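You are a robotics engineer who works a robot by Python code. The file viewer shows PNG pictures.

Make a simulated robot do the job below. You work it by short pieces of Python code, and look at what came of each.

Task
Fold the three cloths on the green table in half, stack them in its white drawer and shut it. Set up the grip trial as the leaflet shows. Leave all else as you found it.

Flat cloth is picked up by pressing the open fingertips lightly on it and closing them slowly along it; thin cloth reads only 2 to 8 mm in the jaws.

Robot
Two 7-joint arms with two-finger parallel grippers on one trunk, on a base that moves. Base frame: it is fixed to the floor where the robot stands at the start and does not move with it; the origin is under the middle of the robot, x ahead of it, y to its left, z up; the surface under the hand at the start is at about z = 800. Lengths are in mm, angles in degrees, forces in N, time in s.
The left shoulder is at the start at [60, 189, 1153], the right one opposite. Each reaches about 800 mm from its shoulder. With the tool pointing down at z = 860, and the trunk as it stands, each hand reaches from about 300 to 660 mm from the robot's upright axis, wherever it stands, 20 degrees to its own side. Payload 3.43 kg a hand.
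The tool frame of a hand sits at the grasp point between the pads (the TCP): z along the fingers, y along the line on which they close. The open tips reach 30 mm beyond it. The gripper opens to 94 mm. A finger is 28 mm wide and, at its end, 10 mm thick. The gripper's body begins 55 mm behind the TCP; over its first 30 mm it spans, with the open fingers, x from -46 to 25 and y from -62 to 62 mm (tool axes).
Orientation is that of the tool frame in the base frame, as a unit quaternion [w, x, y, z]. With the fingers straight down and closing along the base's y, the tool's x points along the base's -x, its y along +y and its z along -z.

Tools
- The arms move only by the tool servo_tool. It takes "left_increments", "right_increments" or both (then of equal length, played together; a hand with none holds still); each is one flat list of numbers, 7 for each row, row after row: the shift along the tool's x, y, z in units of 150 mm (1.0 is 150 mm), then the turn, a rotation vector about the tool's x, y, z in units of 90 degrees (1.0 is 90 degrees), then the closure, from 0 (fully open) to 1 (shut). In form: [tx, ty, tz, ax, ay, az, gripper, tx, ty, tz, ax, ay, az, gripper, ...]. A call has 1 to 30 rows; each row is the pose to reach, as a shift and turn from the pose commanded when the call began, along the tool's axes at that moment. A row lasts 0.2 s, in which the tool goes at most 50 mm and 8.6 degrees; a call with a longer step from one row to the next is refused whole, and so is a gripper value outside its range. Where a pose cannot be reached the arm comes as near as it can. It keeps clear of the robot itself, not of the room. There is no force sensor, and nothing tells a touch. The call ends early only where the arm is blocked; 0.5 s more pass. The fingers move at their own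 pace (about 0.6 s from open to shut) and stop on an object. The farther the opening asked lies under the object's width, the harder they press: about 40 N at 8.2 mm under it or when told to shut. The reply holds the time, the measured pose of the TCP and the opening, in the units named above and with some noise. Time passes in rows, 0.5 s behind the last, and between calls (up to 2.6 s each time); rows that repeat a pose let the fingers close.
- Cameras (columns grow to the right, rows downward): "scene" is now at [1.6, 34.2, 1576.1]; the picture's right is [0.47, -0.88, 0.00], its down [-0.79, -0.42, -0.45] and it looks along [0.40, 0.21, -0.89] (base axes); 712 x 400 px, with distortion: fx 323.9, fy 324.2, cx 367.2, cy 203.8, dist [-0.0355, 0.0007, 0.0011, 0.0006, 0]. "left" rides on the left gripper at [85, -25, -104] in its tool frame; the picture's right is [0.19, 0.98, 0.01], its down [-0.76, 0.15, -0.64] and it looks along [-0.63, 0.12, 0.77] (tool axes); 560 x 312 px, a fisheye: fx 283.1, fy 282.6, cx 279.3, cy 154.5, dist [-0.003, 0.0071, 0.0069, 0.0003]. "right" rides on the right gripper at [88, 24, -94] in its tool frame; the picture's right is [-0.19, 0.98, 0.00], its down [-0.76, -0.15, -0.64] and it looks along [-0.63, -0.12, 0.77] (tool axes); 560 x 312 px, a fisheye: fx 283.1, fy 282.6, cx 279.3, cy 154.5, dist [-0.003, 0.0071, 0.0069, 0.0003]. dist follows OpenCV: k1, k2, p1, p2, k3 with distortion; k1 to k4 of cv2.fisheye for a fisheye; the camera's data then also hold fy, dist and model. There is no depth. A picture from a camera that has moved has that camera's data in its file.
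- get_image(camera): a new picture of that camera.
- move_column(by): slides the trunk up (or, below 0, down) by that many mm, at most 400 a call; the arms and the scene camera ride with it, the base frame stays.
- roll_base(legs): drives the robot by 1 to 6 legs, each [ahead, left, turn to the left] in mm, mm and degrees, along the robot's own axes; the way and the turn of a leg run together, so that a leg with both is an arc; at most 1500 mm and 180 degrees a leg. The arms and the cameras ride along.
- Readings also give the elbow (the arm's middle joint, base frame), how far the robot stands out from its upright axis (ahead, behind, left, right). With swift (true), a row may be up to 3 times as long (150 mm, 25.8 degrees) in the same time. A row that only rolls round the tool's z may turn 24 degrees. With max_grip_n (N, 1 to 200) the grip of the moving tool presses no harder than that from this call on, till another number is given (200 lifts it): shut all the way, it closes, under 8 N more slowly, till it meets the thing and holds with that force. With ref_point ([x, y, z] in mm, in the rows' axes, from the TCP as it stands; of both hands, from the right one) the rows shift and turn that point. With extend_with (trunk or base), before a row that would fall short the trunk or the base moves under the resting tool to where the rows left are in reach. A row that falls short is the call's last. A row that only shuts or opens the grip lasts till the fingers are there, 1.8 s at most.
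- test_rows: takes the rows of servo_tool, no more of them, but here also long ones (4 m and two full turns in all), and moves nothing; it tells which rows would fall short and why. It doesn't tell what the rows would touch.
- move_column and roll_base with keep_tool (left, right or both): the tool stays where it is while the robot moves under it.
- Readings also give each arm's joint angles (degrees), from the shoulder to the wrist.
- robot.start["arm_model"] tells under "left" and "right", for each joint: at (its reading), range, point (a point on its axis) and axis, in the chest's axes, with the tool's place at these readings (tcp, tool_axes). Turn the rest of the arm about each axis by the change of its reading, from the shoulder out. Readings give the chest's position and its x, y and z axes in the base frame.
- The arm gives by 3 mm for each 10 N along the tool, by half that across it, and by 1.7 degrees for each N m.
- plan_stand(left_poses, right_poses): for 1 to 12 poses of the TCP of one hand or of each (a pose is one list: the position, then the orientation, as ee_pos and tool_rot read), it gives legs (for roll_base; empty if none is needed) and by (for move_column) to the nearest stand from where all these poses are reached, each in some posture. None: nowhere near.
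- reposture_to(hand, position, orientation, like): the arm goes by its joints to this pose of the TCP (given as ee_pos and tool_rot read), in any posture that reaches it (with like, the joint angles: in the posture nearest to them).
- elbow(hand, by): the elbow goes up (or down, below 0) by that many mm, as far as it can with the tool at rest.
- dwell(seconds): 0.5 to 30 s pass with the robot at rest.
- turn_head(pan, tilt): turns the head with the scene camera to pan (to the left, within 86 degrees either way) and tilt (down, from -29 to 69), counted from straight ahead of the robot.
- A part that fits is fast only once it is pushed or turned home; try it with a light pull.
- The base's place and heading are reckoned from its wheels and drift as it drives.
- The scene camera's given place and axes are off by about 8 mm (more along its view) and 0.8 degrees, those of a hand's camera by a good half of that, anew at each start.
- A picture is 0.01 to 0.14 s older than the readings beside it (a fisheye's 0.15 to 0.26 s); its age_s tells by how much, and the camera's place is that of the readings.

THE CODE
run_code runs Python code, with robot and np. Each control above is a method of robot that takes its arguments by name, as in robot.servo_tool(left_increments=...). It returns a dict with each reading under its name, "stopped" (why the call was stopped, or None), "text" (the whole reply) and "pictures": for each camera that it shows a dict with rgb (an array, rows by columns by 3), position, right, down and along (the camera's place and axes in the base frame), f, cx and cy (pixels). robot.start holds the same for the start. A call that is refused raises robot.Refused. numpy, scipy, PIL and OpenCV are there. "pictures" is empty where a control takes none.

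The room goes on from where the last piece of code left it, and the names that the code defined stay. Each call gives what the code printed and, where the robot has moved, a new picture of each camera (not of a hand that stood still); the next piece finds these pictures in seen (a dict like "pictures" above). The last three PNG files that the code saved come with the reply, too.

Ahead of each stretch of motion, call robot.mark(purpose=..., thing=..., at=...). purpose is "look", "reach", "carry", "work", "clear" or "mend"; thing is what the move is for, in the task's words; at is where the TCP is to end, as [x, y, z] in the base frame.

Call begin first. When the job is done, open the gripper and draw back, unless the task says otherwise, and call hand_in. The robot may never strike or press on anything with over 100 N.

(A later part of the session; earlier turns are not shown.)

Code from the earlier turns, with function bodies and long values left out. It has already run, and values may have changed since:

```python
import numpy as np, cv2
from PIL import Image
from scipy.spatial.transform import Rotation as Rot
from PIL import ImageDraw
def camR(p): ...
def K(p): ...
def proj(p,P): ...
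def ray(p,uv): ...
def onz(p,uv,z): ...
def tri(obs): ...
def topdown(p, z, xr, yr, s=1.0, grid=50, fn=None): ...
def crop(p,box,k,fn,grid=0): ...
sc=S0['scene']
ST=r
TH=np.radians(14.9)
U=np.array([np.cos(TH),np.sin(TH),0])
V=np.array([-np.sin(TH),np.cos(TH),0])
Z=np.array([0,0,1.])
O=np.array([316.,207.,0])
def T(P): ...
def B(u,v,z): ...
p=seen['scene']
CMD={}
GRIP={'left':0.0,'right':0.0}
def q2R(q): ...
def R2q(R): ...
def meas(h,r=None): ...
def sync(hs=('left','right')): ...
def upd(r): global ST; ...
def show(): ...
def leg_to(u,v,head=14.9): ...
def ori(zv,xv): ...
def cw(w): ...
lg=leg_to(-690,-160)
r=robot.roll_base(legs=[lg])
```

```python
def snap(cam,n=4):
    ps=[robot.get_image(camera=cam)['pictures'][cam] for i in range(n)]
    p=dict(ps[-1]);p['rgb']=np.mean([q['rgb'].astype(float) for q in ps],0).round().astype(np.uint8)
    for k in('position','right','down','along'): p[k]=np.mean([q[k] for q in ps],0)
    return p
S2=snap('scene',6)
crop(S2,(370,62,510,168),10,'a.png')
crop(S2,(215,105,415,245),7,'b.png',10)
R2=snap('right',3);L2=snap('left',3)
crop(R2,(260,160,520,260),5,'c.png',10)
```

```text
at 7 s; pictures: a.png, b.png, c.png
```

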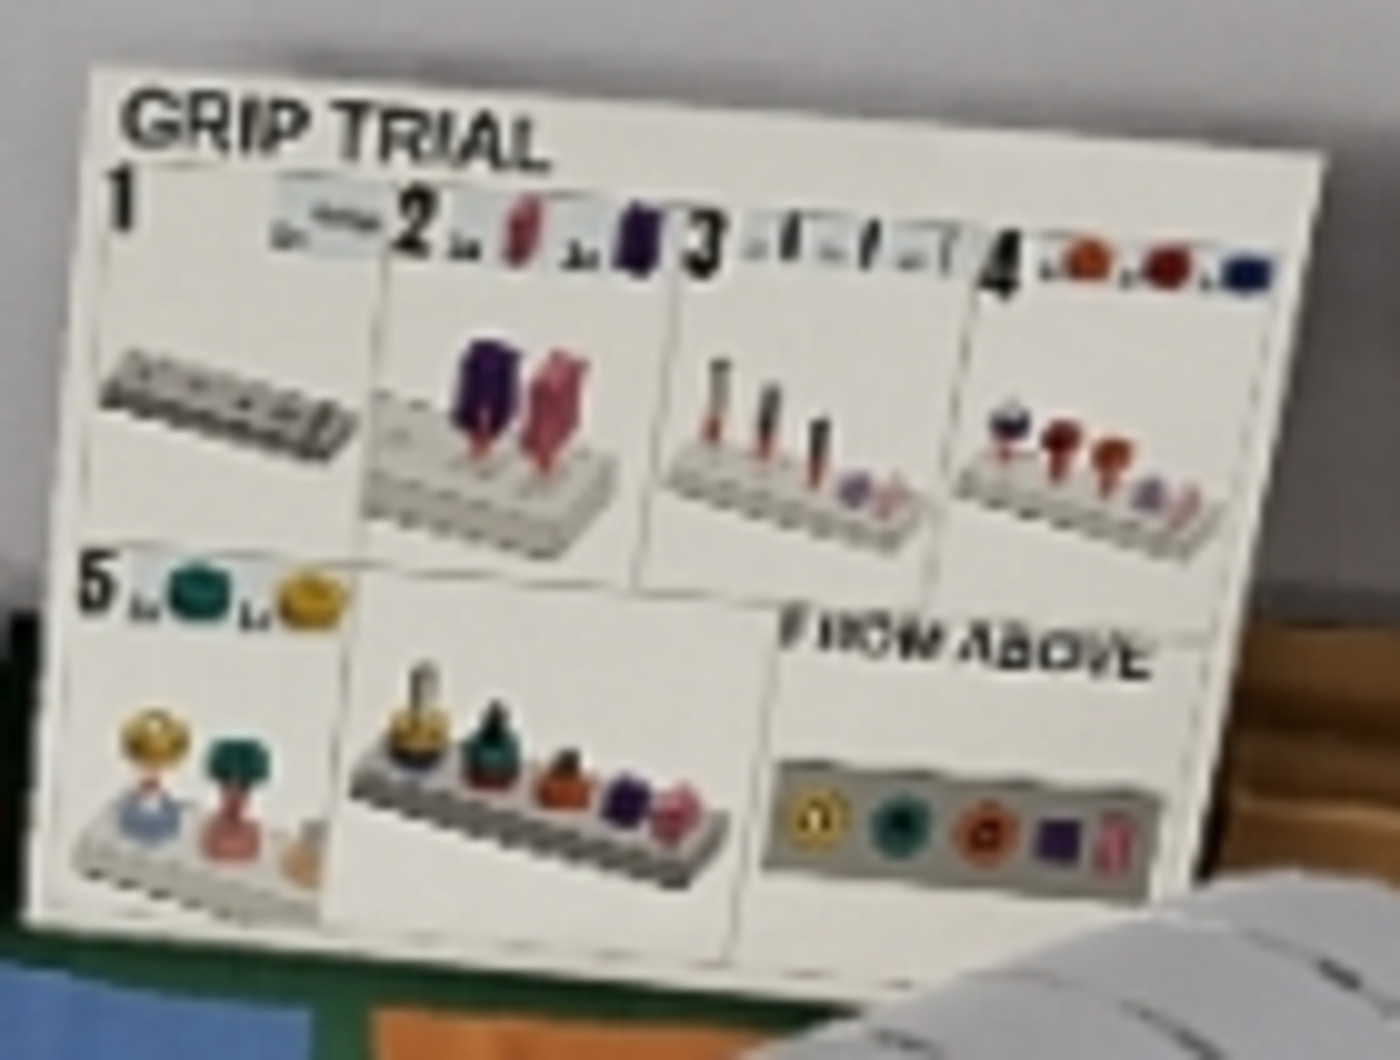

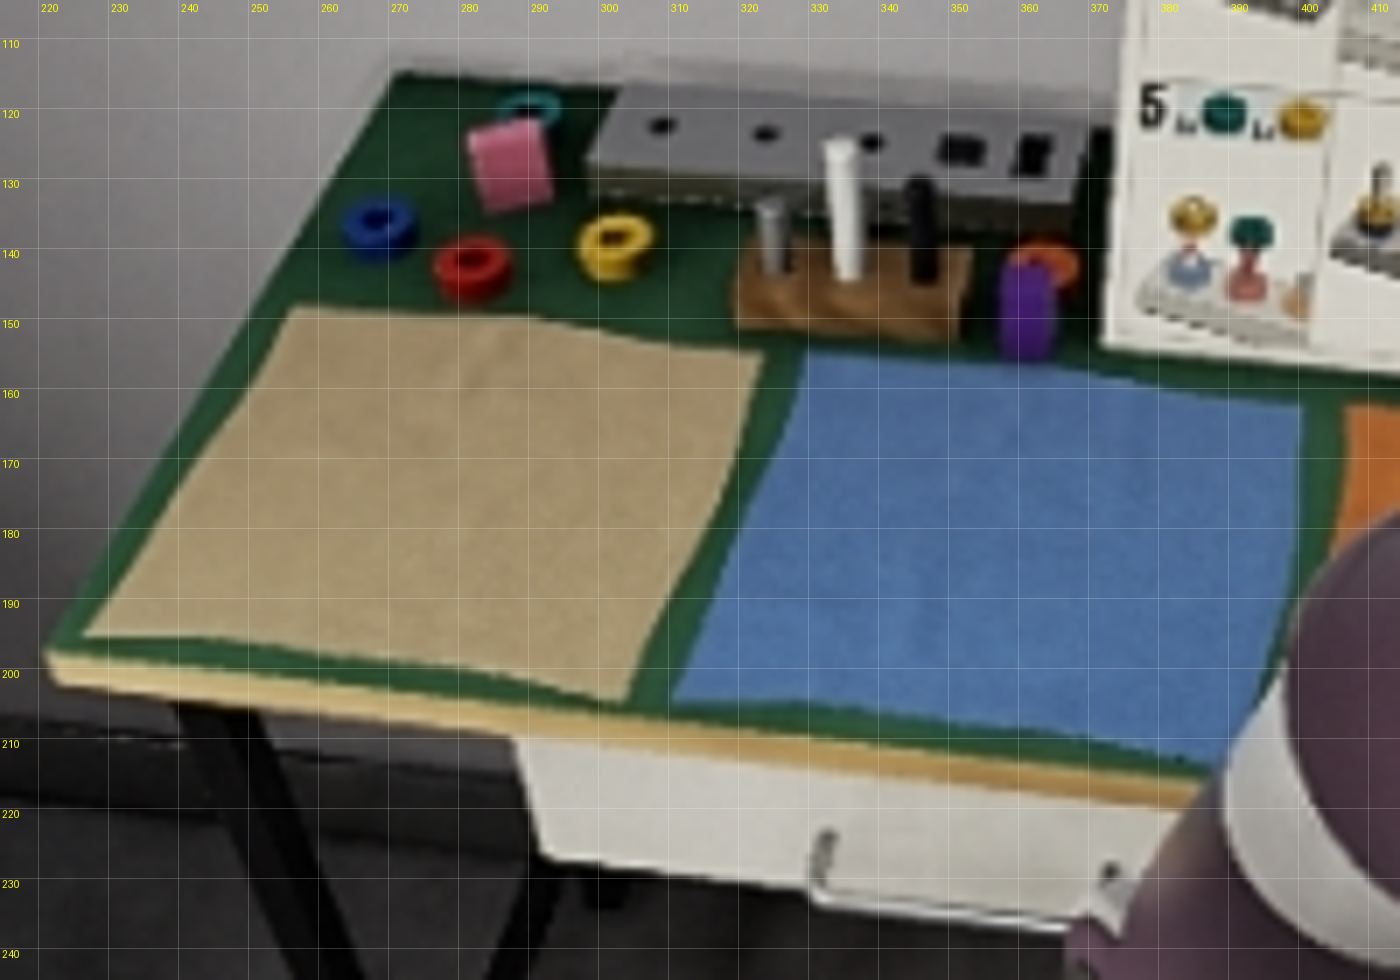

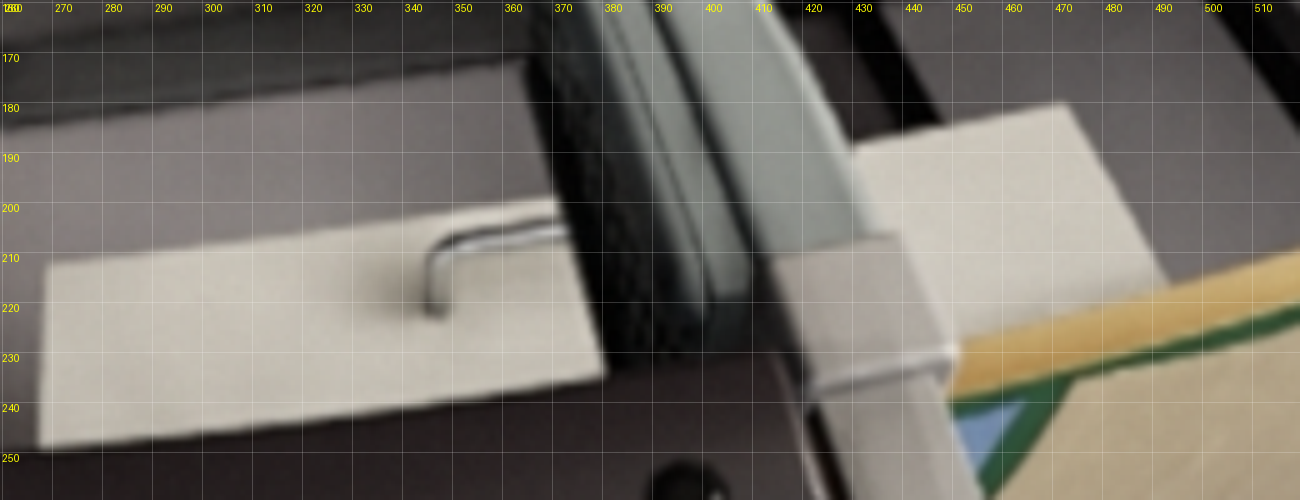

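```python
X,e=tri([(S2,(373.3,229.3)),(R2,(346.7,222))]);print('post R',T(X).round(1),e)
X,e=tri([(S2,(292,227)),(R2,(473,180))]);print('corner L',T(X).round(1),e)
X,e=tri([(S2,(333,224)),(sc,(343.3,219.3))]);print('post L',T(X).round(1),e)
X,e=tri([(S2,(331.3,232.3)),(sc,(341,230.3))]);print('bar L',T(X).round(1),e)
X,e=tri([(S2,(310,204.8)),(sc,(316.3,199.5))]);print('blue nl',T(X).round(1),e)
print(T(onz(S2,[(221,197),(300,206),(385,215.5),(271,115),(226,195.3),(256,148.3),(323.5,155),(304,205),(310,204.8),(329.5,154.7),(400.5,162.5),(406.5,162.3)],798)).round())
print(T(onz(R2,[(360,207),(370,205.5)],700)).round(), T(onz(S2,[(350,235.3)],700)).round())

from scipy.spatial.transform import Slerp
def smooth_path(p0,R0,g0,keys,n=None,vmax=42.,wmax=7.5,ease=True):
    """keys: list of (pos,R,closure); returns the poses of each row along the polyline"""
    P=[np.array(p0,float)]+[np.array(k[0],float) for k in keys]
    Rs=[R0]+[k[1] for k in keys]; G=[g0]+[k[2] for k in keys]
    c=[0.]
    for i in range(len(keys)):
        d=np.linalg.norm(P[i+1]-P[i])/vmax; a=np.degrees(Rot.from_matrix(Rs[i].T@Rs[i+1]).magnitude())/wmax
        c.append(c[-1]+max(d,a,1e-3))
    c=np.array(c);tot=c[-1]
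    if n is None: return tot
    w=np.ones(n)
    if ease and n>=4: w[0]=.55;w[-1]=.4
    if ease and n>=8: w[-2]=.75
    s=np.cumsum(w)/w.sum()*tot
    sl=Slerp(c,Rot.from_matrix(np.array(Rs)));P=np.array(P)
    return [(np.array([np.interp(t,c,P[:,j]) for j in range(3)]),sl(min(t,c[-1])).as_matrix(),float(np.interp(t,c,G))) for t in s]
def torows(h,poses):
    p0,R0=CMD[h];out=[]
    for p,R,g in poses:
        out+=list(R0.T@(p-p0)/150.)+list(Rot.from_matrix(R0.T@R).as_rotvec()/(np.pi/2))+[float(np.clip(g,0,1))]
    return [float(x) for x in out]
def plan(vmax=42.,wmax=7.5,n=None,**hs):
    if n is None:
        t=max(smooth_path(*CMD[h],GRIP[h],k,None,vmax,wmax) for h,k in hs.items())
        n=int(np.ceil(t+(1.3 if t>2.2 else 0)));n=max(n,1)
    return {h:smooth_path(*CMD[h],GRIP[h],k,n,vmax,wmax) for h,k in hs.items()}
def play(ps,**kw):
    n=len(next(iter(ps.values())))
    for i in range(0,n,30):
        a={h+'_increments':torows(h,p[i:i+30]) for h,p in ps.items()}
        r=robot.servo_tool(**a,**kw);upd(r)
        for h,p in ps.items():
            q=p[i:i+30][-1];CMD[h]=(q[0].copy(),q[1].copy());GRIP[h]=q[2]
        extra=[l for l in r['text'].split('\n') if not any(l.startswith(k) for k in('time_s','left_','right_','trunk','robot x','stands','chest','head'))]
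        if extra: print(extra)
        if r['stopped']:
            print('STOPPED',r['stopped']);sync(ps.keys());return r
    return r
def go(vmax=42.,wmax=7.5,n=None,kw={},**hs): return play(plan(vmax,wmax,n,**hs),**kw)
def test(**hs):
    r=robot.test_rows(**{h+'_increments':torows(h,k) for h,k in hs.items()});print(r['text'])
def cat(*pl): return {h:sum([p[h] for p in pl],[]) for h in pl[0]}
th=np.radians(40);zd=np.cos(th)*U-np.sin(th)*Z
RH=ori(zd,V);bar=B(-22,0,700)
test(left=[(bar-85*zd,RH,.6),(bar-14*zd,RH,.6)]+[(bar-14*zd-d*U,RH,1) for d in(100,200,250,280,300,320)])
```

```text
post R [ 12.5 -67.9 715.1] [array([-0.2,  0.1]), array([-0.3,  0.3])]
corner L [ 17.3 230.8 663.9] [array([-0.1,  0.3]), array([-0.1,  0.5])]
post L [ -1.8  66.5 738. ] [array([ 0.2, -0.1]), array([-0.3,  0.1])]
bar L [-34.4  64.9 734.7] [array([ 0.4, -0.1]), array([-0.4,  0. ])]
blue nl [  4.1 137.3 816.8] [array([ 0.4, -0. ]), array([-0.4,  0. ])]
[[  10.  456.  798.]
 [  10.  177.  798.]
 [  11. -105.  798.]
 [ 514.  459.  798.]
 [  20.  442.  798.]
 [ 279.  436.  798.]
 [ 277.  162.  798.]
 [  16.  165.  798.]
 [  20.  145.  798.]
 [ 282.  139.  798.]
 [ 277. -134.  798.]
 [ 281. -157.  798.]]
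[[ -8. -40. 700.]
 [ -8. -21. 700.]] [-13.   8. 700.]
left hand would fall short: row 3, 4, 5, 6, 7, 8 (row 3: joint 4, 5 at its end (1 is at the shoulder); short by 34.0 mm and 1.0 degrees; another posture of the arm reaches the last pose; with extend_with the robot looks for a place from which the rows are in reach)
at 7 s; pictures: scene
```

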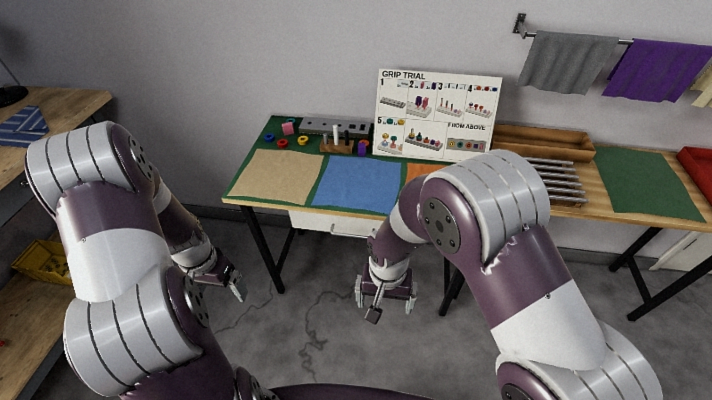

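```python
AM=robot.start['arm_model']
def chest():
    return np.array(ST['chest position']),np.array(ST['chest axes']).T
def fk(h,q,pts=False):
    m=AM[h];R=np.eye(3);t=np.zeros(3);J=[]
    for i in range(7):
        a=np.array(m['axis'][i]);a/=np.linalg.norm(a);p=np.array(m['point'][i])
        J.append(R@p+t)
        Ri=Rot.from_rotvec(a*np.radians(q[i]-m['at'][i])).as_matrix()
        t=R@(p-Ri@p)+t;R=R@Ri
    c,C=chest()
    P=C@(R@np.array(m['tcp'])+t)+c;Rt=C@R@np.array(m['tool_axes']).T
    if pts: return P,Rt,np.array(J)@C.T+c
    return P,Rt
def shoulder(h): return fk(h,ST[h+'_joint angles'],True)[2][1]
print(fk('left',ST['left_joint angles'])[0],ST['left_ee_pos'],T(shoulder('left')),T(shoulder('right')))
def radial(h,P,tilt,xv):
    d=P-shoulder(h);d[2]=0;d/=np.linalg.norm(d);t=np.radians(tilt)
    # xv: horizontal direction of the tool's x with the tool straight down
    return Rot.from_rotvec(np.cross(-Z,d)*t).as_matrix()@ori(-Z,xv)
def hd(a): a=np.radians(a);return np.cos(a)*U+np.sin(a)*V
bar=B(-18,15,712)
pre=bar-95*zd
p0=CMD['left'][0]
keys=[]
for s in np.linspace(0,1,13)[1:]:
    P=p0+(pre-p0)*s
    keys.append((P,radial('left',P,50*s,hd(180-90*s)),cw(94-50*s)))
Rg=keys[-1][1];print(T(O+Rg[:,2]),T(O+Rg[:,0]))
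ps=plan(left=keys);print(len(ps['left']))
test(left=ps['left']+[(bar-14*zd,RH,.6)]+[(bar-14*zd-d*U,RH,1) for d in(50,100,150,200,250,280,300,320)])
```

```text
[-90.93805901 343.16690019 918.18545184] [-90.4, 344.5, 917.0] [-627.17807467   29.16664016 1152.95302003] [-623.59285433 -348.42047738 1152.86838   ]
[ 0.76577742 -0.02022449 -0.64278761] [ 0.00942755  0.99975101 -0.02022449]
15
every row is in reach
at 7 s; pictures: scene
```

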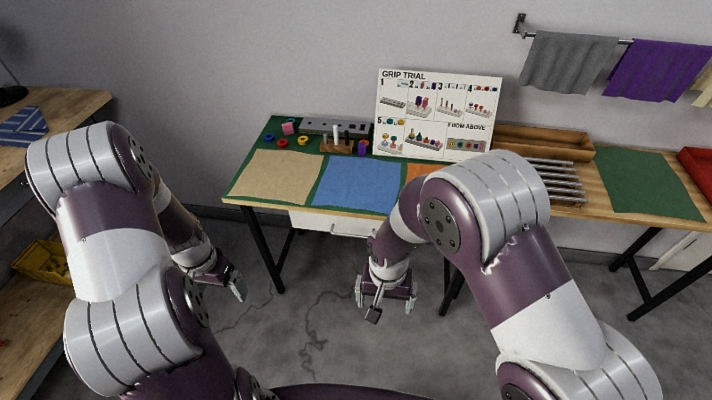

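```python
robot.mark(purpose='reach',thing='white drawer handle',at=(bar-14*zd).tolist())
r=play(ps);show()
L3=snap('left',2);crop(L3,(0,0,560,312),2,'a.png',20)
```

```text
["left joints allow a turn about the tool's z of: [80.0, -260.0]"]
left T [-91.8  13.8 773.5] cmd [-90.8  15.  773.1] z [ 0.767 -0.02  -0.641] x [ 0.01  1.   -0.02] w 44.1 q [-2.3, 60.4, 40.8, 67.1, 0.2, -38.4, -88.5]
right T [-330.7 -139.2  927.6] cmd [-331.4 -139.1  927.6] z [ 0.004 -0.    -1.   ] x [-1.    -0.015 -0.004] w 93.9 q [-35.2, 28.4, 20.4, 107.8, -0.6, 23.1, 35.5]
base [-682.  -162.3    0. ] 15.2 chest z 1150.0 t 11.7 stopped None
at 12 s; pictures: scene, left, a.png
```

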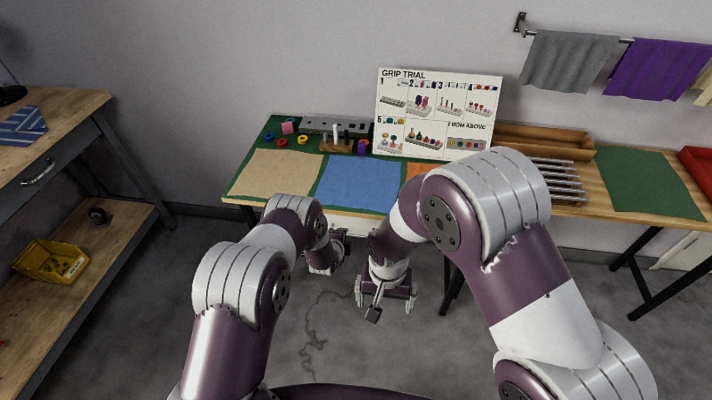

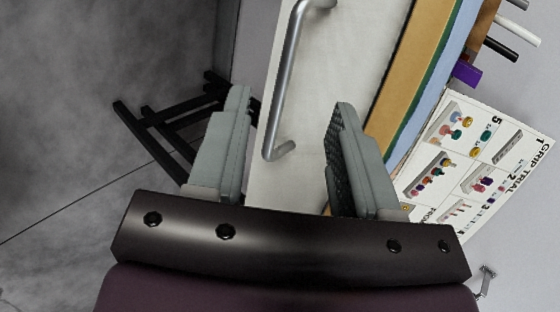

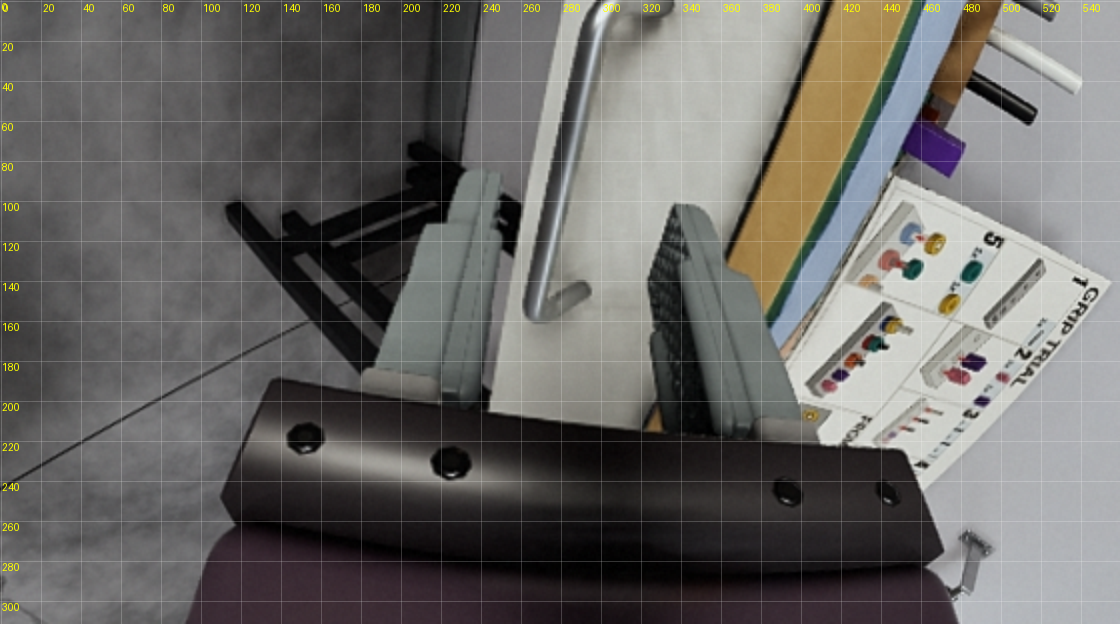

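```python
X,e=tri([(S2,(373.3,229.3)),(R2,(346.7,222)),(L3,(291.5,144))]);print('post R',T(X).round(1),e)
X,e=tri([(R2,(346.7,222)),(L3,(291.5,144))]);print('post R',T(X).round(1),e)
X,e=tri([(R2,(347.5,209.5)),(L3,(267,156))]);print('bar R',T(X).round(1),e)
X,e=tri([(S2,(331.3,232.3)),(L3,(300,2))]);print('bar L',T(X).round(1),e)
for z in (700,710,720,730): print(z,T(onz(L3,[(268,150),(281,80),(295,20),(291.5,144)],z)).round())
# table top edge
for z in (795,800,805): print(z,T(onz(L3,[(456,0),(420,80),(385,150)],z)).round())
```

```text
post R [ 10.8 -68.2 716.5] [array([-0.1,  0.3]), array([-0.3,  0.4]), array([ 0.4, -0.2])]
post R [  9.3 -67.5 716.9] [array([0.1, 0. ]), array([-0.1,  0.1])]
bar R [-25.2 -66.  714.9] [array([0.1, 0.1]), array([-0.3,  0.1])]
bar L [-19.2  70.3 710.4] [array([0.4, 0.5]), array([ 2.9, -1.4])]
700 [[ -3. -81. 700.]
 [ -8.  -1. 700.]
 [ -8.  52. 700.]
 [ 41. -94. 700.]]
710 [[-18. -66. 710.]
 [-22.   7. 710.]
 [-22.  56. 710.]
 [ 22. -78. 710.]]
720 [[-33. -51. 720.]
 [-37.  16. 720.]
 [-37.  60. 720.]
 [  4. -63. 720.]]
730 [[-48. -36. 730.]
 [-51.  24. 730.]
 [-51.  64. 730.]
 [-15. -47. 730.]]
795 [[ 53. 108. 795.]
 [ 42.  37. 795.]
 [ 43. -37. 795.]]
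800 [[ 10. 107. 800.]
 [  0.  49. 800.]
 [  1. -12. 800.]]
805 [[-34. 105. 805.]
 [-41.  60. 805.]
 [-40.  13. 805.]]
at 12 s; pictures: none, as the robot has not moved
```

```python
bar=B(-28,15,715);G=bar-14*zd
robot.mark(purpose='reach',thing='white drawer handle',at=G.tolist())
ps=cat(plan(vmax=25,left=[(G,RH,cw(34))]),{'left':[(G,RH,cw(34)),(G,RH,1)]})
play(ps,max_grip_n=30);show()
if 5<ST['left_gripper_width']<16:
    robot.mark(purpose='work',thing='white drawer',at=(G-200*U).tolist())
    go(vmax=22,left=[(G-200*U,RH,1)]);show()
```

```text
["left joints allow a turn about the tool's z of: [80.0, -260.0]"]
left T [-39.1  14.4 725. ] cmd [-38.7  15.  724. ] z [ 0.764  0.001 -0.645] x [-0.003  1.    -0.002] w 9.9 q [-2.7, 79.2, 29.6, 49.0, 3.8, -27.7, -91.8]
right T [-330.6 -138.9  927.5] cmd [-331.4 -139.1  927.6] z [ 0.004 -0.    -1.   ] x [-1.    -0.015 -0.004] w 93.9 q [-35.2, 28.4, 20.4, 107.9, -0.6, 23.1, 35.5]
base [-681.9 -162.2    0. ] 15.3 chest z 1150.0 t 14.5 stopped None
["left joints allow a turn about the tool's z of: [80.0, -260.0]"]
left T [-238.5   14.4  725. ] cmd [-238.7   15.   724. ] z [ 0.763  0.002 -0.646] x [-0.003  1.     0.   ] w 9.9 q [-4.7, 59.3, 57.4, 77.4, 3.8, -64.0, -88.9]
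right T [-330.9 -139.   927.6] cmd [-331.4 -139.1  927.6] z [ 0.004 -0.    -1.   ] x [-1.    -0.015 -0.004] w 93.9 q [-35.2, 28.4, 20.4, 107.8, -0.6, 23.1, 35.5]
base [-682.  -162.3    0. ] 15.2 chest z 1150.1 t 17.1 stopped None
at 17 s; pictures: scene, left
```

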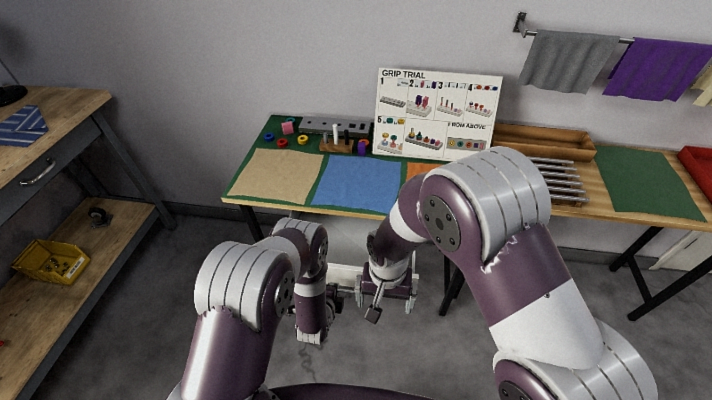

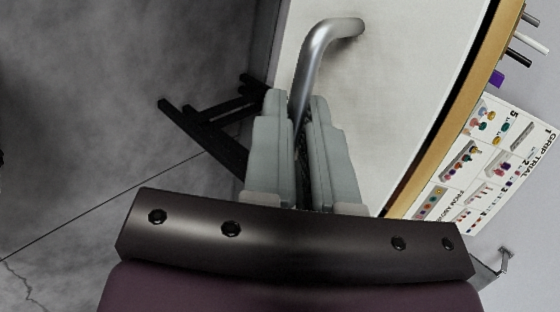

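```python
robot.mark(purpose='work',thing='white drawer',at=(G-280*U).tolist())
for d in (235,260,280):
    go(vmax=14,left=[(G-d*U,RH,1)])
    e=T(meas('left')[0])-T(CMD['left'][0]);print(d,e.round(1),ST['left_gripper_width'])
    if e[0]>2.0 or ST['stopped']: break
show()
S4=snap('scene',3);crop(S4,(250,180,450,340),6,'a.png',10)
```

```text
["left joints allow a turn about the tool's z of: [80.0, -260.0]"]
235 [-0.  -0.8  1. ] 9.9
["left joints allow a turn about the tool's z of: [80.0, -260.0]"]
260 [ 0.4 -0.8  1.2] 9.9
["left joints allow a turn about the tool's z of: [80.0, -260.0]"]
280 [ 0.3 -0.7  1.2] 9.9
left T [-318.4   14.3  725.2] cmd [-318.7   15.   724. ] z [ 0.764  0.005 -0.645] x [-0.005  1.     0.002] w 9.9 q [-6.8, 58.5, 66.4, 82.7, 5.2, -77.4, -87.0]
right T [-330.8 -139.3  927.7] cmd [-331.4 -139.1  927.6] z [ 0.004 -0.002 -1.   ] x [-1.    -0.015 -0.004] w 93.9 q [-35.2, 28.5, 20.4, 107.8, -0.6, 23.1, 35.4]
base [-682.  -162.3    0. ] 15.2 chest z 1150.0 t 19.9 stopped None
at 20 s; pictures: scene, left, a.png
```

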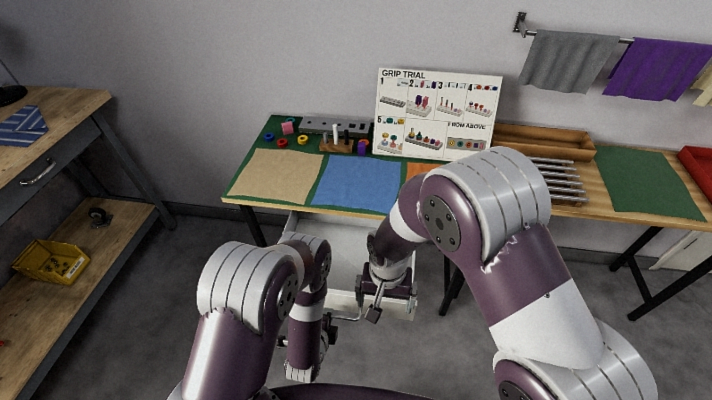

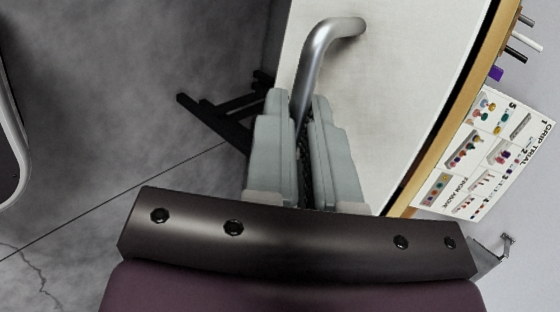

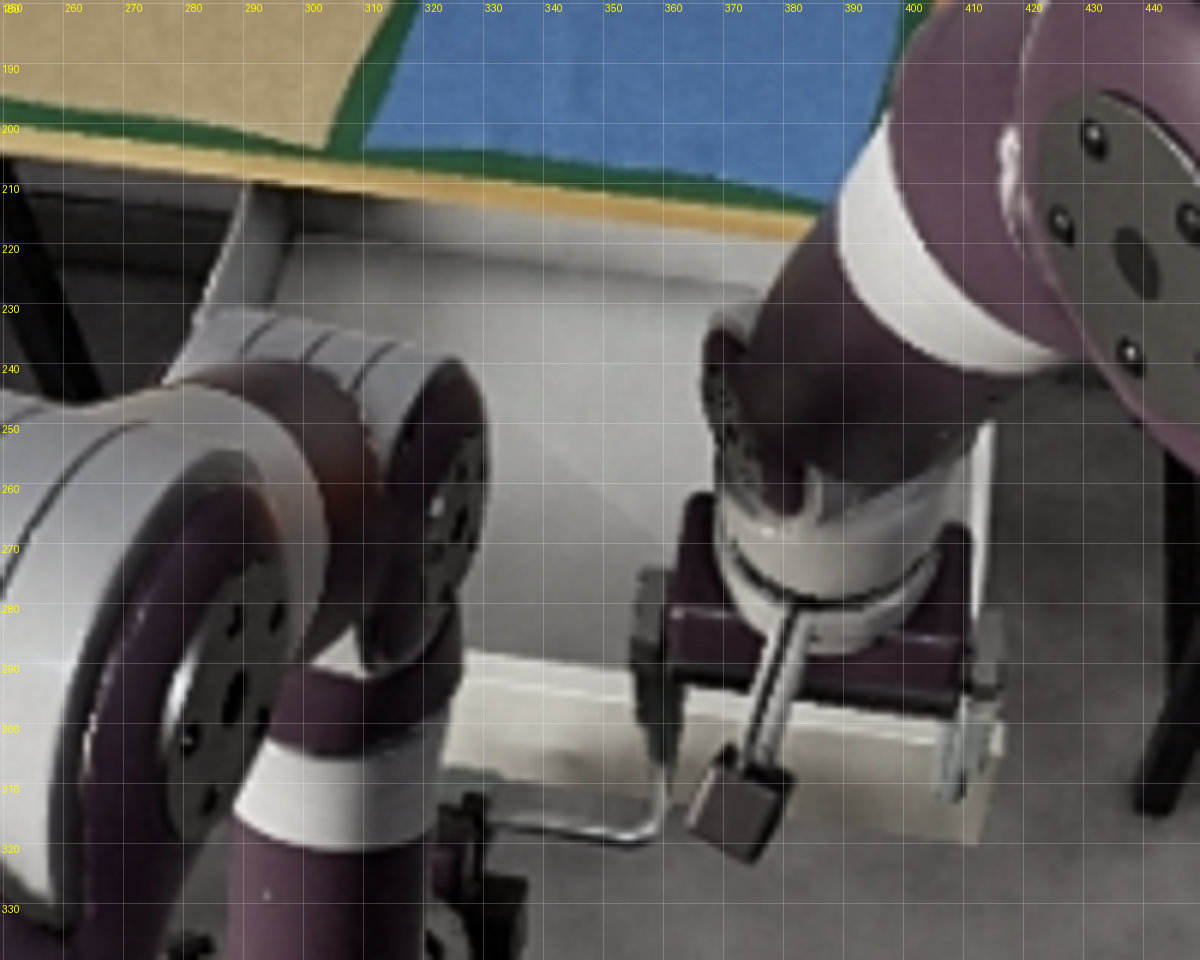

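```python
RL=ori(-Z,V);RR=ori(-Z,-V)
pL=CMD['left'][0];pR=CMD['right'][0]
a1=pL-26*zd
W=cw(50)
kl=[(a1,RH,cw(36))]
mid=B(-290,10,880)
for s in np.linspace(0,1,7)[1:]:
    P=a1+(mid-a1)*np.array([s*s,s*s,s]);kl.append((P,radial('left',P,50*(1-s),V),cw(36+14*s)))
kl+=[(B(-230,-70,910),RL,W),(B(-122,-198,910),RL,W)]
kr=[(B(-122,-412,910),RR,W)]
GRIP['left']=cw(36)
ps=plan(left=kl,right=kr);n=len(ps['left'])
pr=plan(right=kr)['right'];ps['right']=pr+[pr[-1]]*(n-len(pr))
ps['left']=[(pL,RH,cw(36))]+ps['left'];ps['right']+=[pr[-1]]
print(n,[int(np.linalg.norm(a[0]-b[0])) for a,b in zip(ps['left'],ps['right'])])
print([T(a[0]).round().tolist() for a in ps['left']])
test(**ps)
```

```text
16 [262, 266, 271, 279, 289, 302, 317, 333, 350, 347, 336, 325, 309, 284, 250, 226, 213]
[[-319.0, 15.0, 724.0], [-335.0, 15.0, 738.0], [-338.0, 15.0, 758.0], [-335.0, 15.0, 777.0], [-330.0, 14.0, 797.0], [-324.0, 14.0, 816.0], [-316.0, 13.0, 836.0], [-306.0, 12.0, 855.0], [-293.0, 10.0, 875.0], [-273.0, -13.0, 888.0], [-250.0, -43.0, 900.0], [-227.0, -73.0, 910.0], [-202.0, -103.0, 910.0], [-177.0, -133.0, 910.0], [-151.0, -163.0, 910.0], [-132.0, -186.0, 910.0], [-122.0, -198.0, 910.0]]
every row is in reach
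at 20 s; pictures: scene
```

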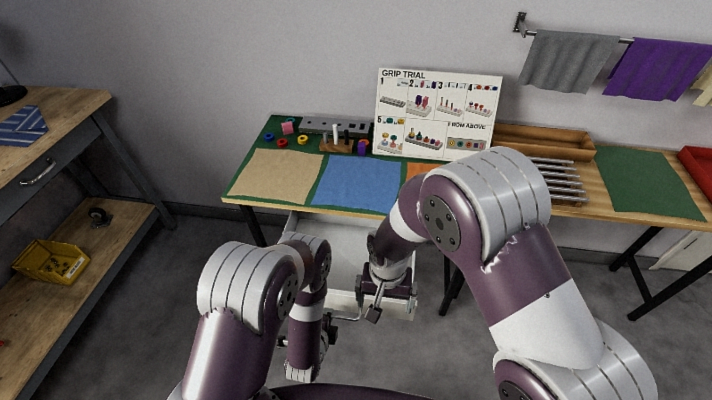

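```python
robot.mark(purpose='clear',thing='white drawer handle',at=a1.tolist())
play({'left':[(pL,RH,cw(36)),(pL-13*zd,RH,cw(36)),(a1,RH,cw(36))]},max_grip_n=200)
robot.mark(purpose='reach',thing='orange cloth',at=B(143,-185,830).tolist())
ps=plan(left=kl[1:],right=kr);n=len(ps['left'])
pr=plan(right=kr)['right'];ps['right']=pr+[pr[-1]]*(n-len(pr))
play(ps);show()
L5=snap('left',2);R5=snap('right',2);S5=snap('scene',3)
crop(S5,(250,180,480,350),6,'a.png',10)
```

```text
["left joints allow a turn about the tool's z of: [80.0, -260.0]"]
["left joints allow a turn about the tool's z of: [0.0, 0.0]", "right joints allow a turn about the tool's z of: [270.0, -70.0]"]
left T [-124.1 -199.7  908.4] cmd [-122. -198.  910.] z [ 0.008 -0.001 -1.   ] x [ 0.002  1.    -0.001] w 49.8 q [-25.2, 66.1, 2.7, 56.0, -0.2, 54.5, -65.4]
right T [-121.9 -414.1  909.8] cmd [-122. -412.  910.] z [ 0.002  0.001 -1.   ] x [-0.006 -1.    -0.001] w 50.2 q [8.0, 53.3, 11.7, 69.9, 0.2, 44.9, -97.3]
base [-682.  -162.3    0. ] 15.2 chest z 1151.8 t 25.4 stopped None
at 25 s; pictures: scene, right, left, a.png
```

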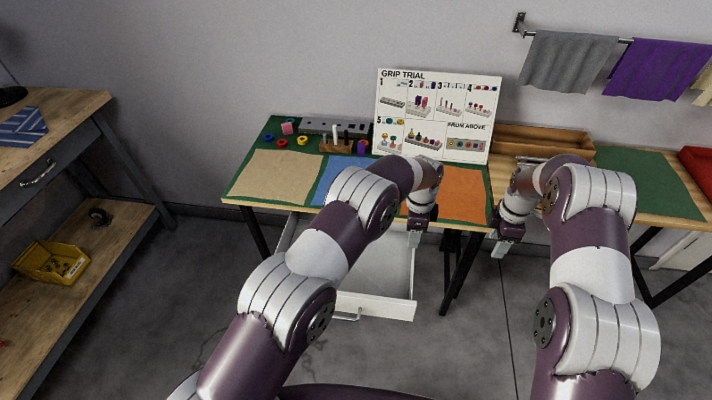

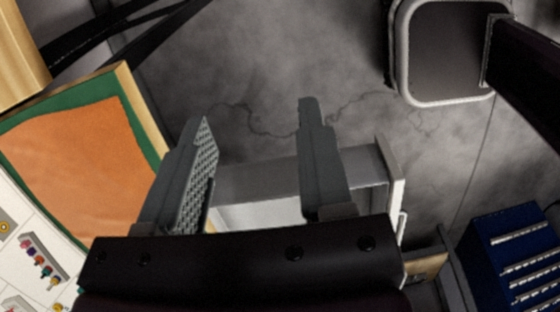

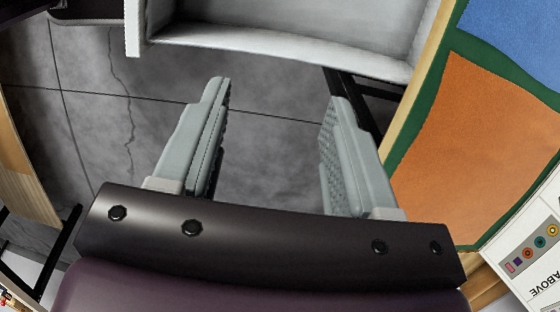

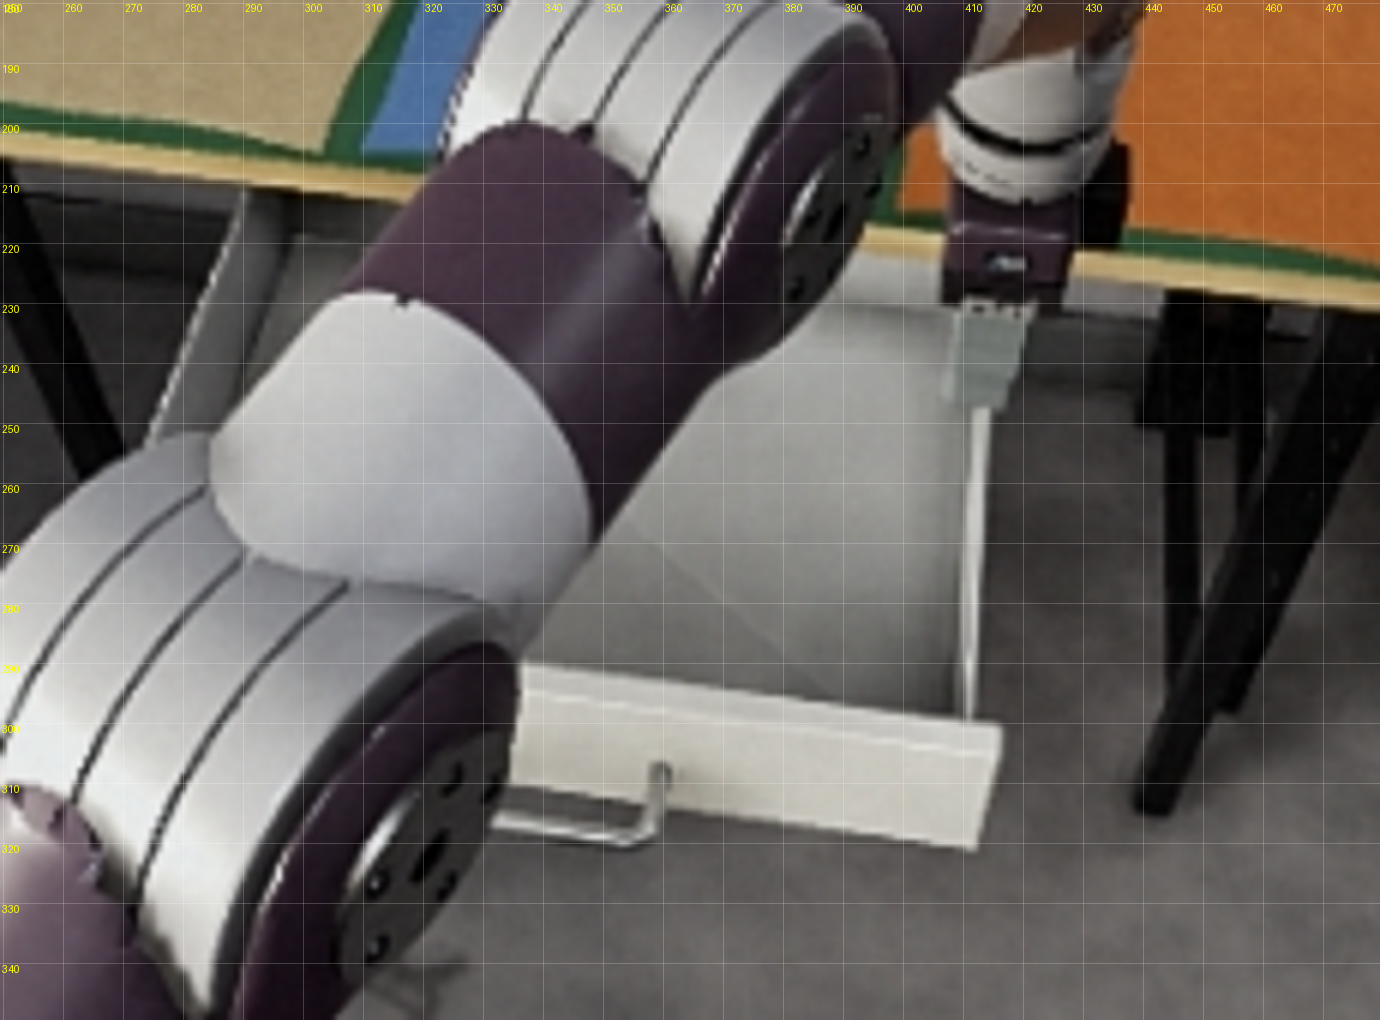

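```python
crop(L5,(100,0,520,140),3,'a.png',10)
crop(R5,(180,110,440,270),5,'b.png',10)
from scipy.optimize import least_squares
def ik(h,P,R,q0=None,base=None,dz=0.,margin=2.):
    # base: (u,v) of another stand with heading along U
    if base is not None:
        b=ST['robot x, y, heading'];hdg=base[2] if len(base)>2 else 14.9
        Rz=Rot.from_euler('z',b[2]-hdg,degrees=True).as_matrix()
        P=Rz@(P-B(base[0],base[1],0))+np.array([b[0],b[1],0]);R=Rz@R
    P=P-dz*Z
    rg=np.array(AM[h]['range']);lo=rg[:,0]+margin;hi=rg[:,1]-margin
    q0=np.clip(np.array(q0 if q0 is not None else ST[h+'_joint angles'],float),lo+.1,hi-.1)
    def f(q):
        p,r=fk(h,q);return np.r_[p-P,Rot.from_matrix(R.T@r).as_rotvec()*300,(q-q0)*.002]
    s=least_squares(f,q0,bounds=(lo,hi));return s.x,np.linalg.norm(s.fun[:6])
for D in (400,420,440):
  for dz in (0,50,100):
    out=[]
    for h,u,v,z in [('left',143,-180,828),('left',143,-180,900),('left',60,-120,950),('right',143,-105,828),('right',143,-105,900),('right',60,-105,950),('left',-185,105,695),('right',-185,-105,695),('left',-45,105,695)]:
        q,e=ik(h,B(u,v,z),RL if h=='left' else RR,base=(-D,-150),dz=dz);out.append(round(e))
    print(D,dz,out)
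```

```text
400 0 [0, 0, 0, 0, 0, 0, 0, 0, 0]
400 50 [0, 0, 0, 0, 0, 0, 0, 0, 0]
400 100 [0, 0, 0, 0, 0, 0, 0, 0, 0]
420 0 [0, 3, 0, 0, 5, 0, 0, 0, 0]
420 50 [0, 0, 0, 0, 0, 0, 0, 0, 0]
420 100 [3, 0, 0, 6, 0, 0, 0, 0, 0]
440 0 [7, 14, 0, 10, 16, 0, 0, 0, 0]
440 50 [9, 8, 0, 12, 11, 0, 0, 0, 0]
440 100 [16, 7, 0, 19, 10, 0, 0, 0, 0]
at 25 s; pictures: a.png, b.png
```

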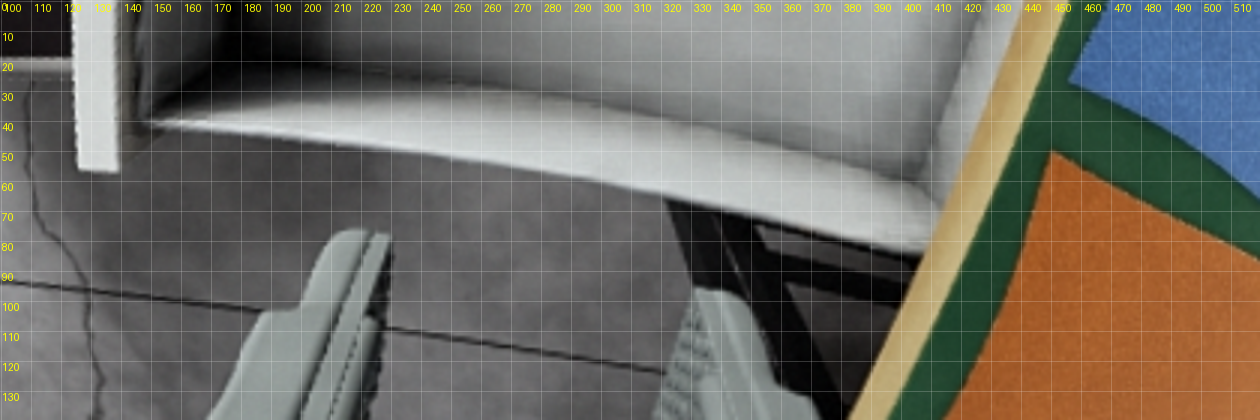

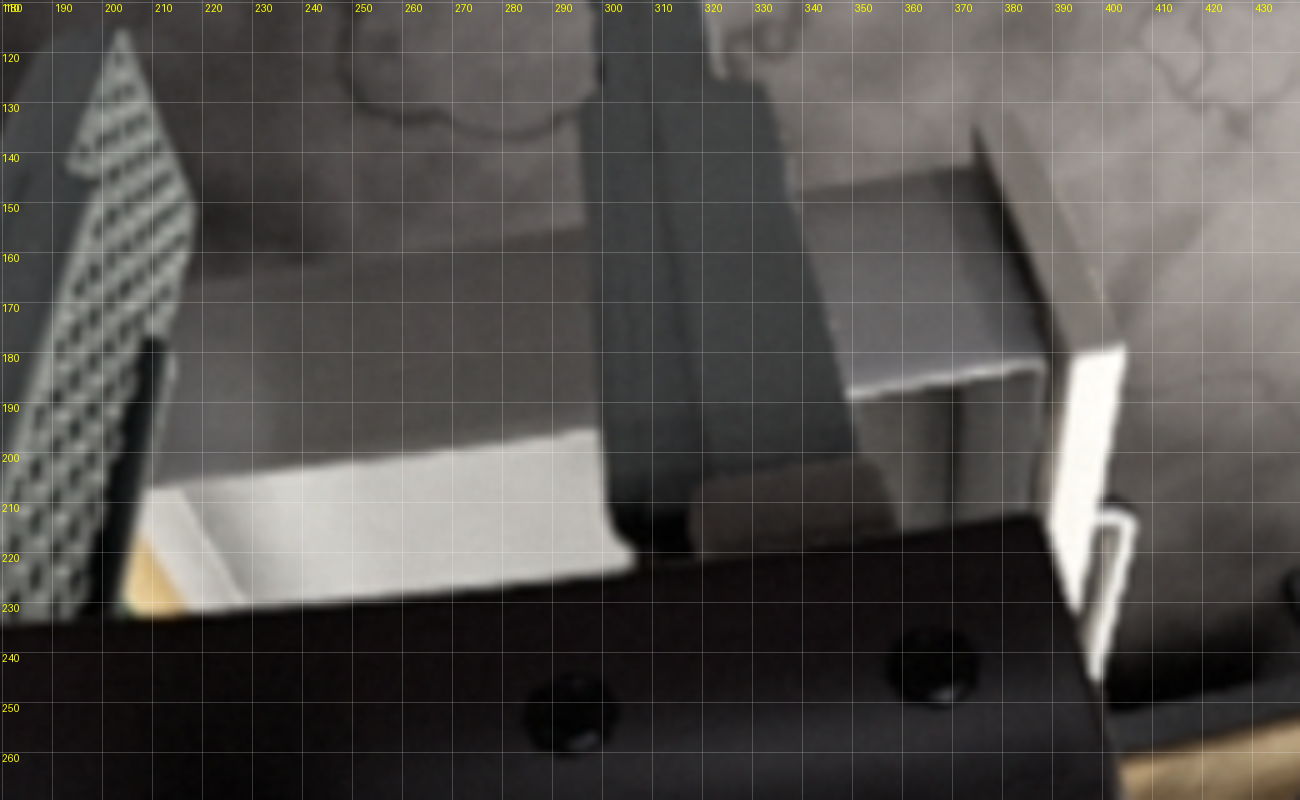

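```python
def tp(n,obs):
    X,e=tri(obs);print(n,T(X).round(1),[x.tolist() for x in e]);return T(X)
tp('front top inner',[(L5,(139,56.8)),(R5,(393.8,180.3)),(S5,(416.3,300.5))])
tp('front top outer',[(L5,(125.5,55.8)),(R5,(404.5,178.7)),(S5,(416,305.5))])
tp('front bottom',[(R5,(381.5,131.5)),(S5,(412,321))])
tp('side top',[(L5,(146,40.5)),(R5,(388.3,182))])
tp('side bottom',[(R5,(374,143)),(S5,(407.5,299.5))])
for z in (660,670,680,690):
    print(z,'L',T(onz(L5,[(407,62),(414,35),(423,10)],z)).round().tolist(),'R',T(onz(R5,[(216,207),(229,230)],z)).round().tolist(),'S',T(onz(S5,[(298,219),(395,231),(290,240)],z)).round().tolist())
print(T(onz(L5,[(449,49.5),(454.5,27),(470,250)],800)).round(), T(onz(R5,[(117,95),(125,61)],800)).round())
print(T(onz(R5,[(408,108),(394,70),(400,0),(470,101)],150)).round())
```

```text
front top inner [-251.9 -223.9  765.8] [[2.7, 0.4], [0.4, 1.9], [0.3, 0.9]]
front top outer [-266.6 -223.8  766.2] [[2.6, 0.4], [0.4, 2.0], [0.3, 1.0]]
front bottom [-264.2 -223.9  658.5] [[-0.6, 0.7], [0.2, 0.4]]
side top [-250.4 -210.9  753. ] [[1.9, -0.0], [1.3, 0.2]]
side bottom [-230.9 -215.2  692.5] [[-8.2, 10.3], [3.6, 5.9]]
660 L [[59.0, -208.0, 660.0], [53.0, -169.0, 660.0], [53.0, -132.0, 660.0]] R [[45.0, -104.0, 660.0], [45.0, -25.0, 660.0]] S [[62.0, 220.0, 660.0], [59.0, -143.0, 660.0], [-35.0, 220.0, 660.0]]
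670 L [[53.0, -206.0, 670.0], [48.0, -167.0, 670.0], [47.0, -131.0, 670.0]] R [[40.0, -115.0, 670.0], [39.0, -38.0, 670.0]] S [[54.0, 216.0, 670.0], [51.0, -144.0, 670.0], [-42.0, 216.0, 670.0]]
680 L [[47.0, -203.0, 680.0], [42.0, -166.0, 680.0], [42.0, -131.0, 680.0]] R [[34.0, -126.0, 680.0], [33.0, -52.0, 680.0]] S [[46.0, 212.0, 680.0], [44.0, -144.0, 680.0], [-48.0, 212.0, 680.0]]
690 L [[42.0, -201.0, 690.0], [37.0, -164.0, 690.0], [36.0, -131.0, 690.0]] R [[28.0, -138.0, 690.0], [27.0, -65.0, 690.0]] S [[39.0, 208.0, 690.0], [36.0, -144.0, 690.0], [-55.0, 208.0, 690.0]]
[[  13. -150.  800.]
 [   9. -130.  800.]
 [ 285. -450.  800.]] [[   8. -422.  800.]
 [ -15. -449.  800.]]
[[-537.   78.  150.]
 [-474.  -84.  150.]
 [-499. -325.  150.]
 [-822.   80.  150.]]
at 25 s; pictures: none, as the robot has not moved
```

```python
lg=leg_to(-408,-150,15.2);print(lg)
r=robot.roll_base(legs=[lg]);upd(r);print(r['text'][-300:])
upd(robot.turn_head(pan=0,tilt=62));sync();show()
def tdT(p,z,ur,vr,s=1.0,grid=50,fn=None):
    us=np.arange(ur[1],ur[0],-1/s);vs=np.arange(vr[1],vr[0],-1/s)
    A,C=np.meshgrid(us,vs,indexing='ij')
    P=O+A[...,None]*U+C[...,None]*V+z*Z
    uv=proj(p,P).astype(np.float32)
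    I=Image.fromarray(cv2.remap(p['rgb'],uv[...,0],uv[...,1],cv2.INTER_CUBIC))
    if grid:
        D=ImageDraw.Draw(I,'RGBA')
        for x in np.arange(np.ceil(ur[0]/grid)*grid,ur[1],grid):
            y=(ur[1]-x)*s;D.line([(0,y),(I.width,y)],fill=(255,255,255,70));D.text((2,y),'%d'%x,fill=(255,255,0,255))
        for y in np.arange(np.ceil(vr[0]/grid)*grid,vr[1],grid):
            x=(vr[1]-y)*s;D.line([(x,0),(x,I.height)],fill=(255,255,255,70));D.text((x+2,2),'%d'%y,fill=(255,255,0,255))
    if fn:I.save(fn)
    return I
def side(ims,fn):
    I=Image.new('RGB',(sum(i.width for i in ims)+6*(len(ims)-1),max(i.height for i in ims)),(255,255,255));x=0
    for i in ims: I.paste(i,(x,0));x+=i.width+6
    I.save(fn)
L6=snap('left',2);R6=snap('right',2);S6=snap('scene',2)
side([tdT(L6,800,(-30,320),(-470,-100),2,20),tdT(R6,800,(-30,320),(-470,-100),2,20)],'a.png')
```

```text
[274.02412537059, 10.867428894801222, 0.0]
171.9, 1283.9]
trunk travel left (down, up): [-724.0, 266.0]
robot x, y, heading: [-49.9, -39.7, 15.3]
stands out: [610.0, 260.0, 280.0, 360.0]
chest position: [-48.1, -42.8, 1151.8]
chest axes: [[0.9644, 0.2645, -0.0008], [-0.2645, 0.9644, 0.0009], [0.001, -0.0006, 1.0]]
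head pan, tilt: [7.9, 48.0]
left T [ 143.  -188.   908.6] cmd [ 143.  -188.   908.6] z [ 0.008 -0.001 -1.   ] x [ 0.003  1.    -0.001] w 49.8 q [-25.2, 65.9, 2.8, 56.2, -0.2, 54.4, -65.4]
right T [ 145.5 -401.9  909.7] cmd [ 145.5 -401.9  909.7] z [ 0.002  0.004 -1.   ] x [ 0.001 -1.    -0.004] w 50.2 q [8.0, 53.4, 11.6, 69.8, 0.2, 45.0, -97.8]
base [-417.1 -144.4    0. ] 15.3 chest z 1151.9 t 28.8 stopped None
at 29 s; pictures: scene, right, left, a.png
```

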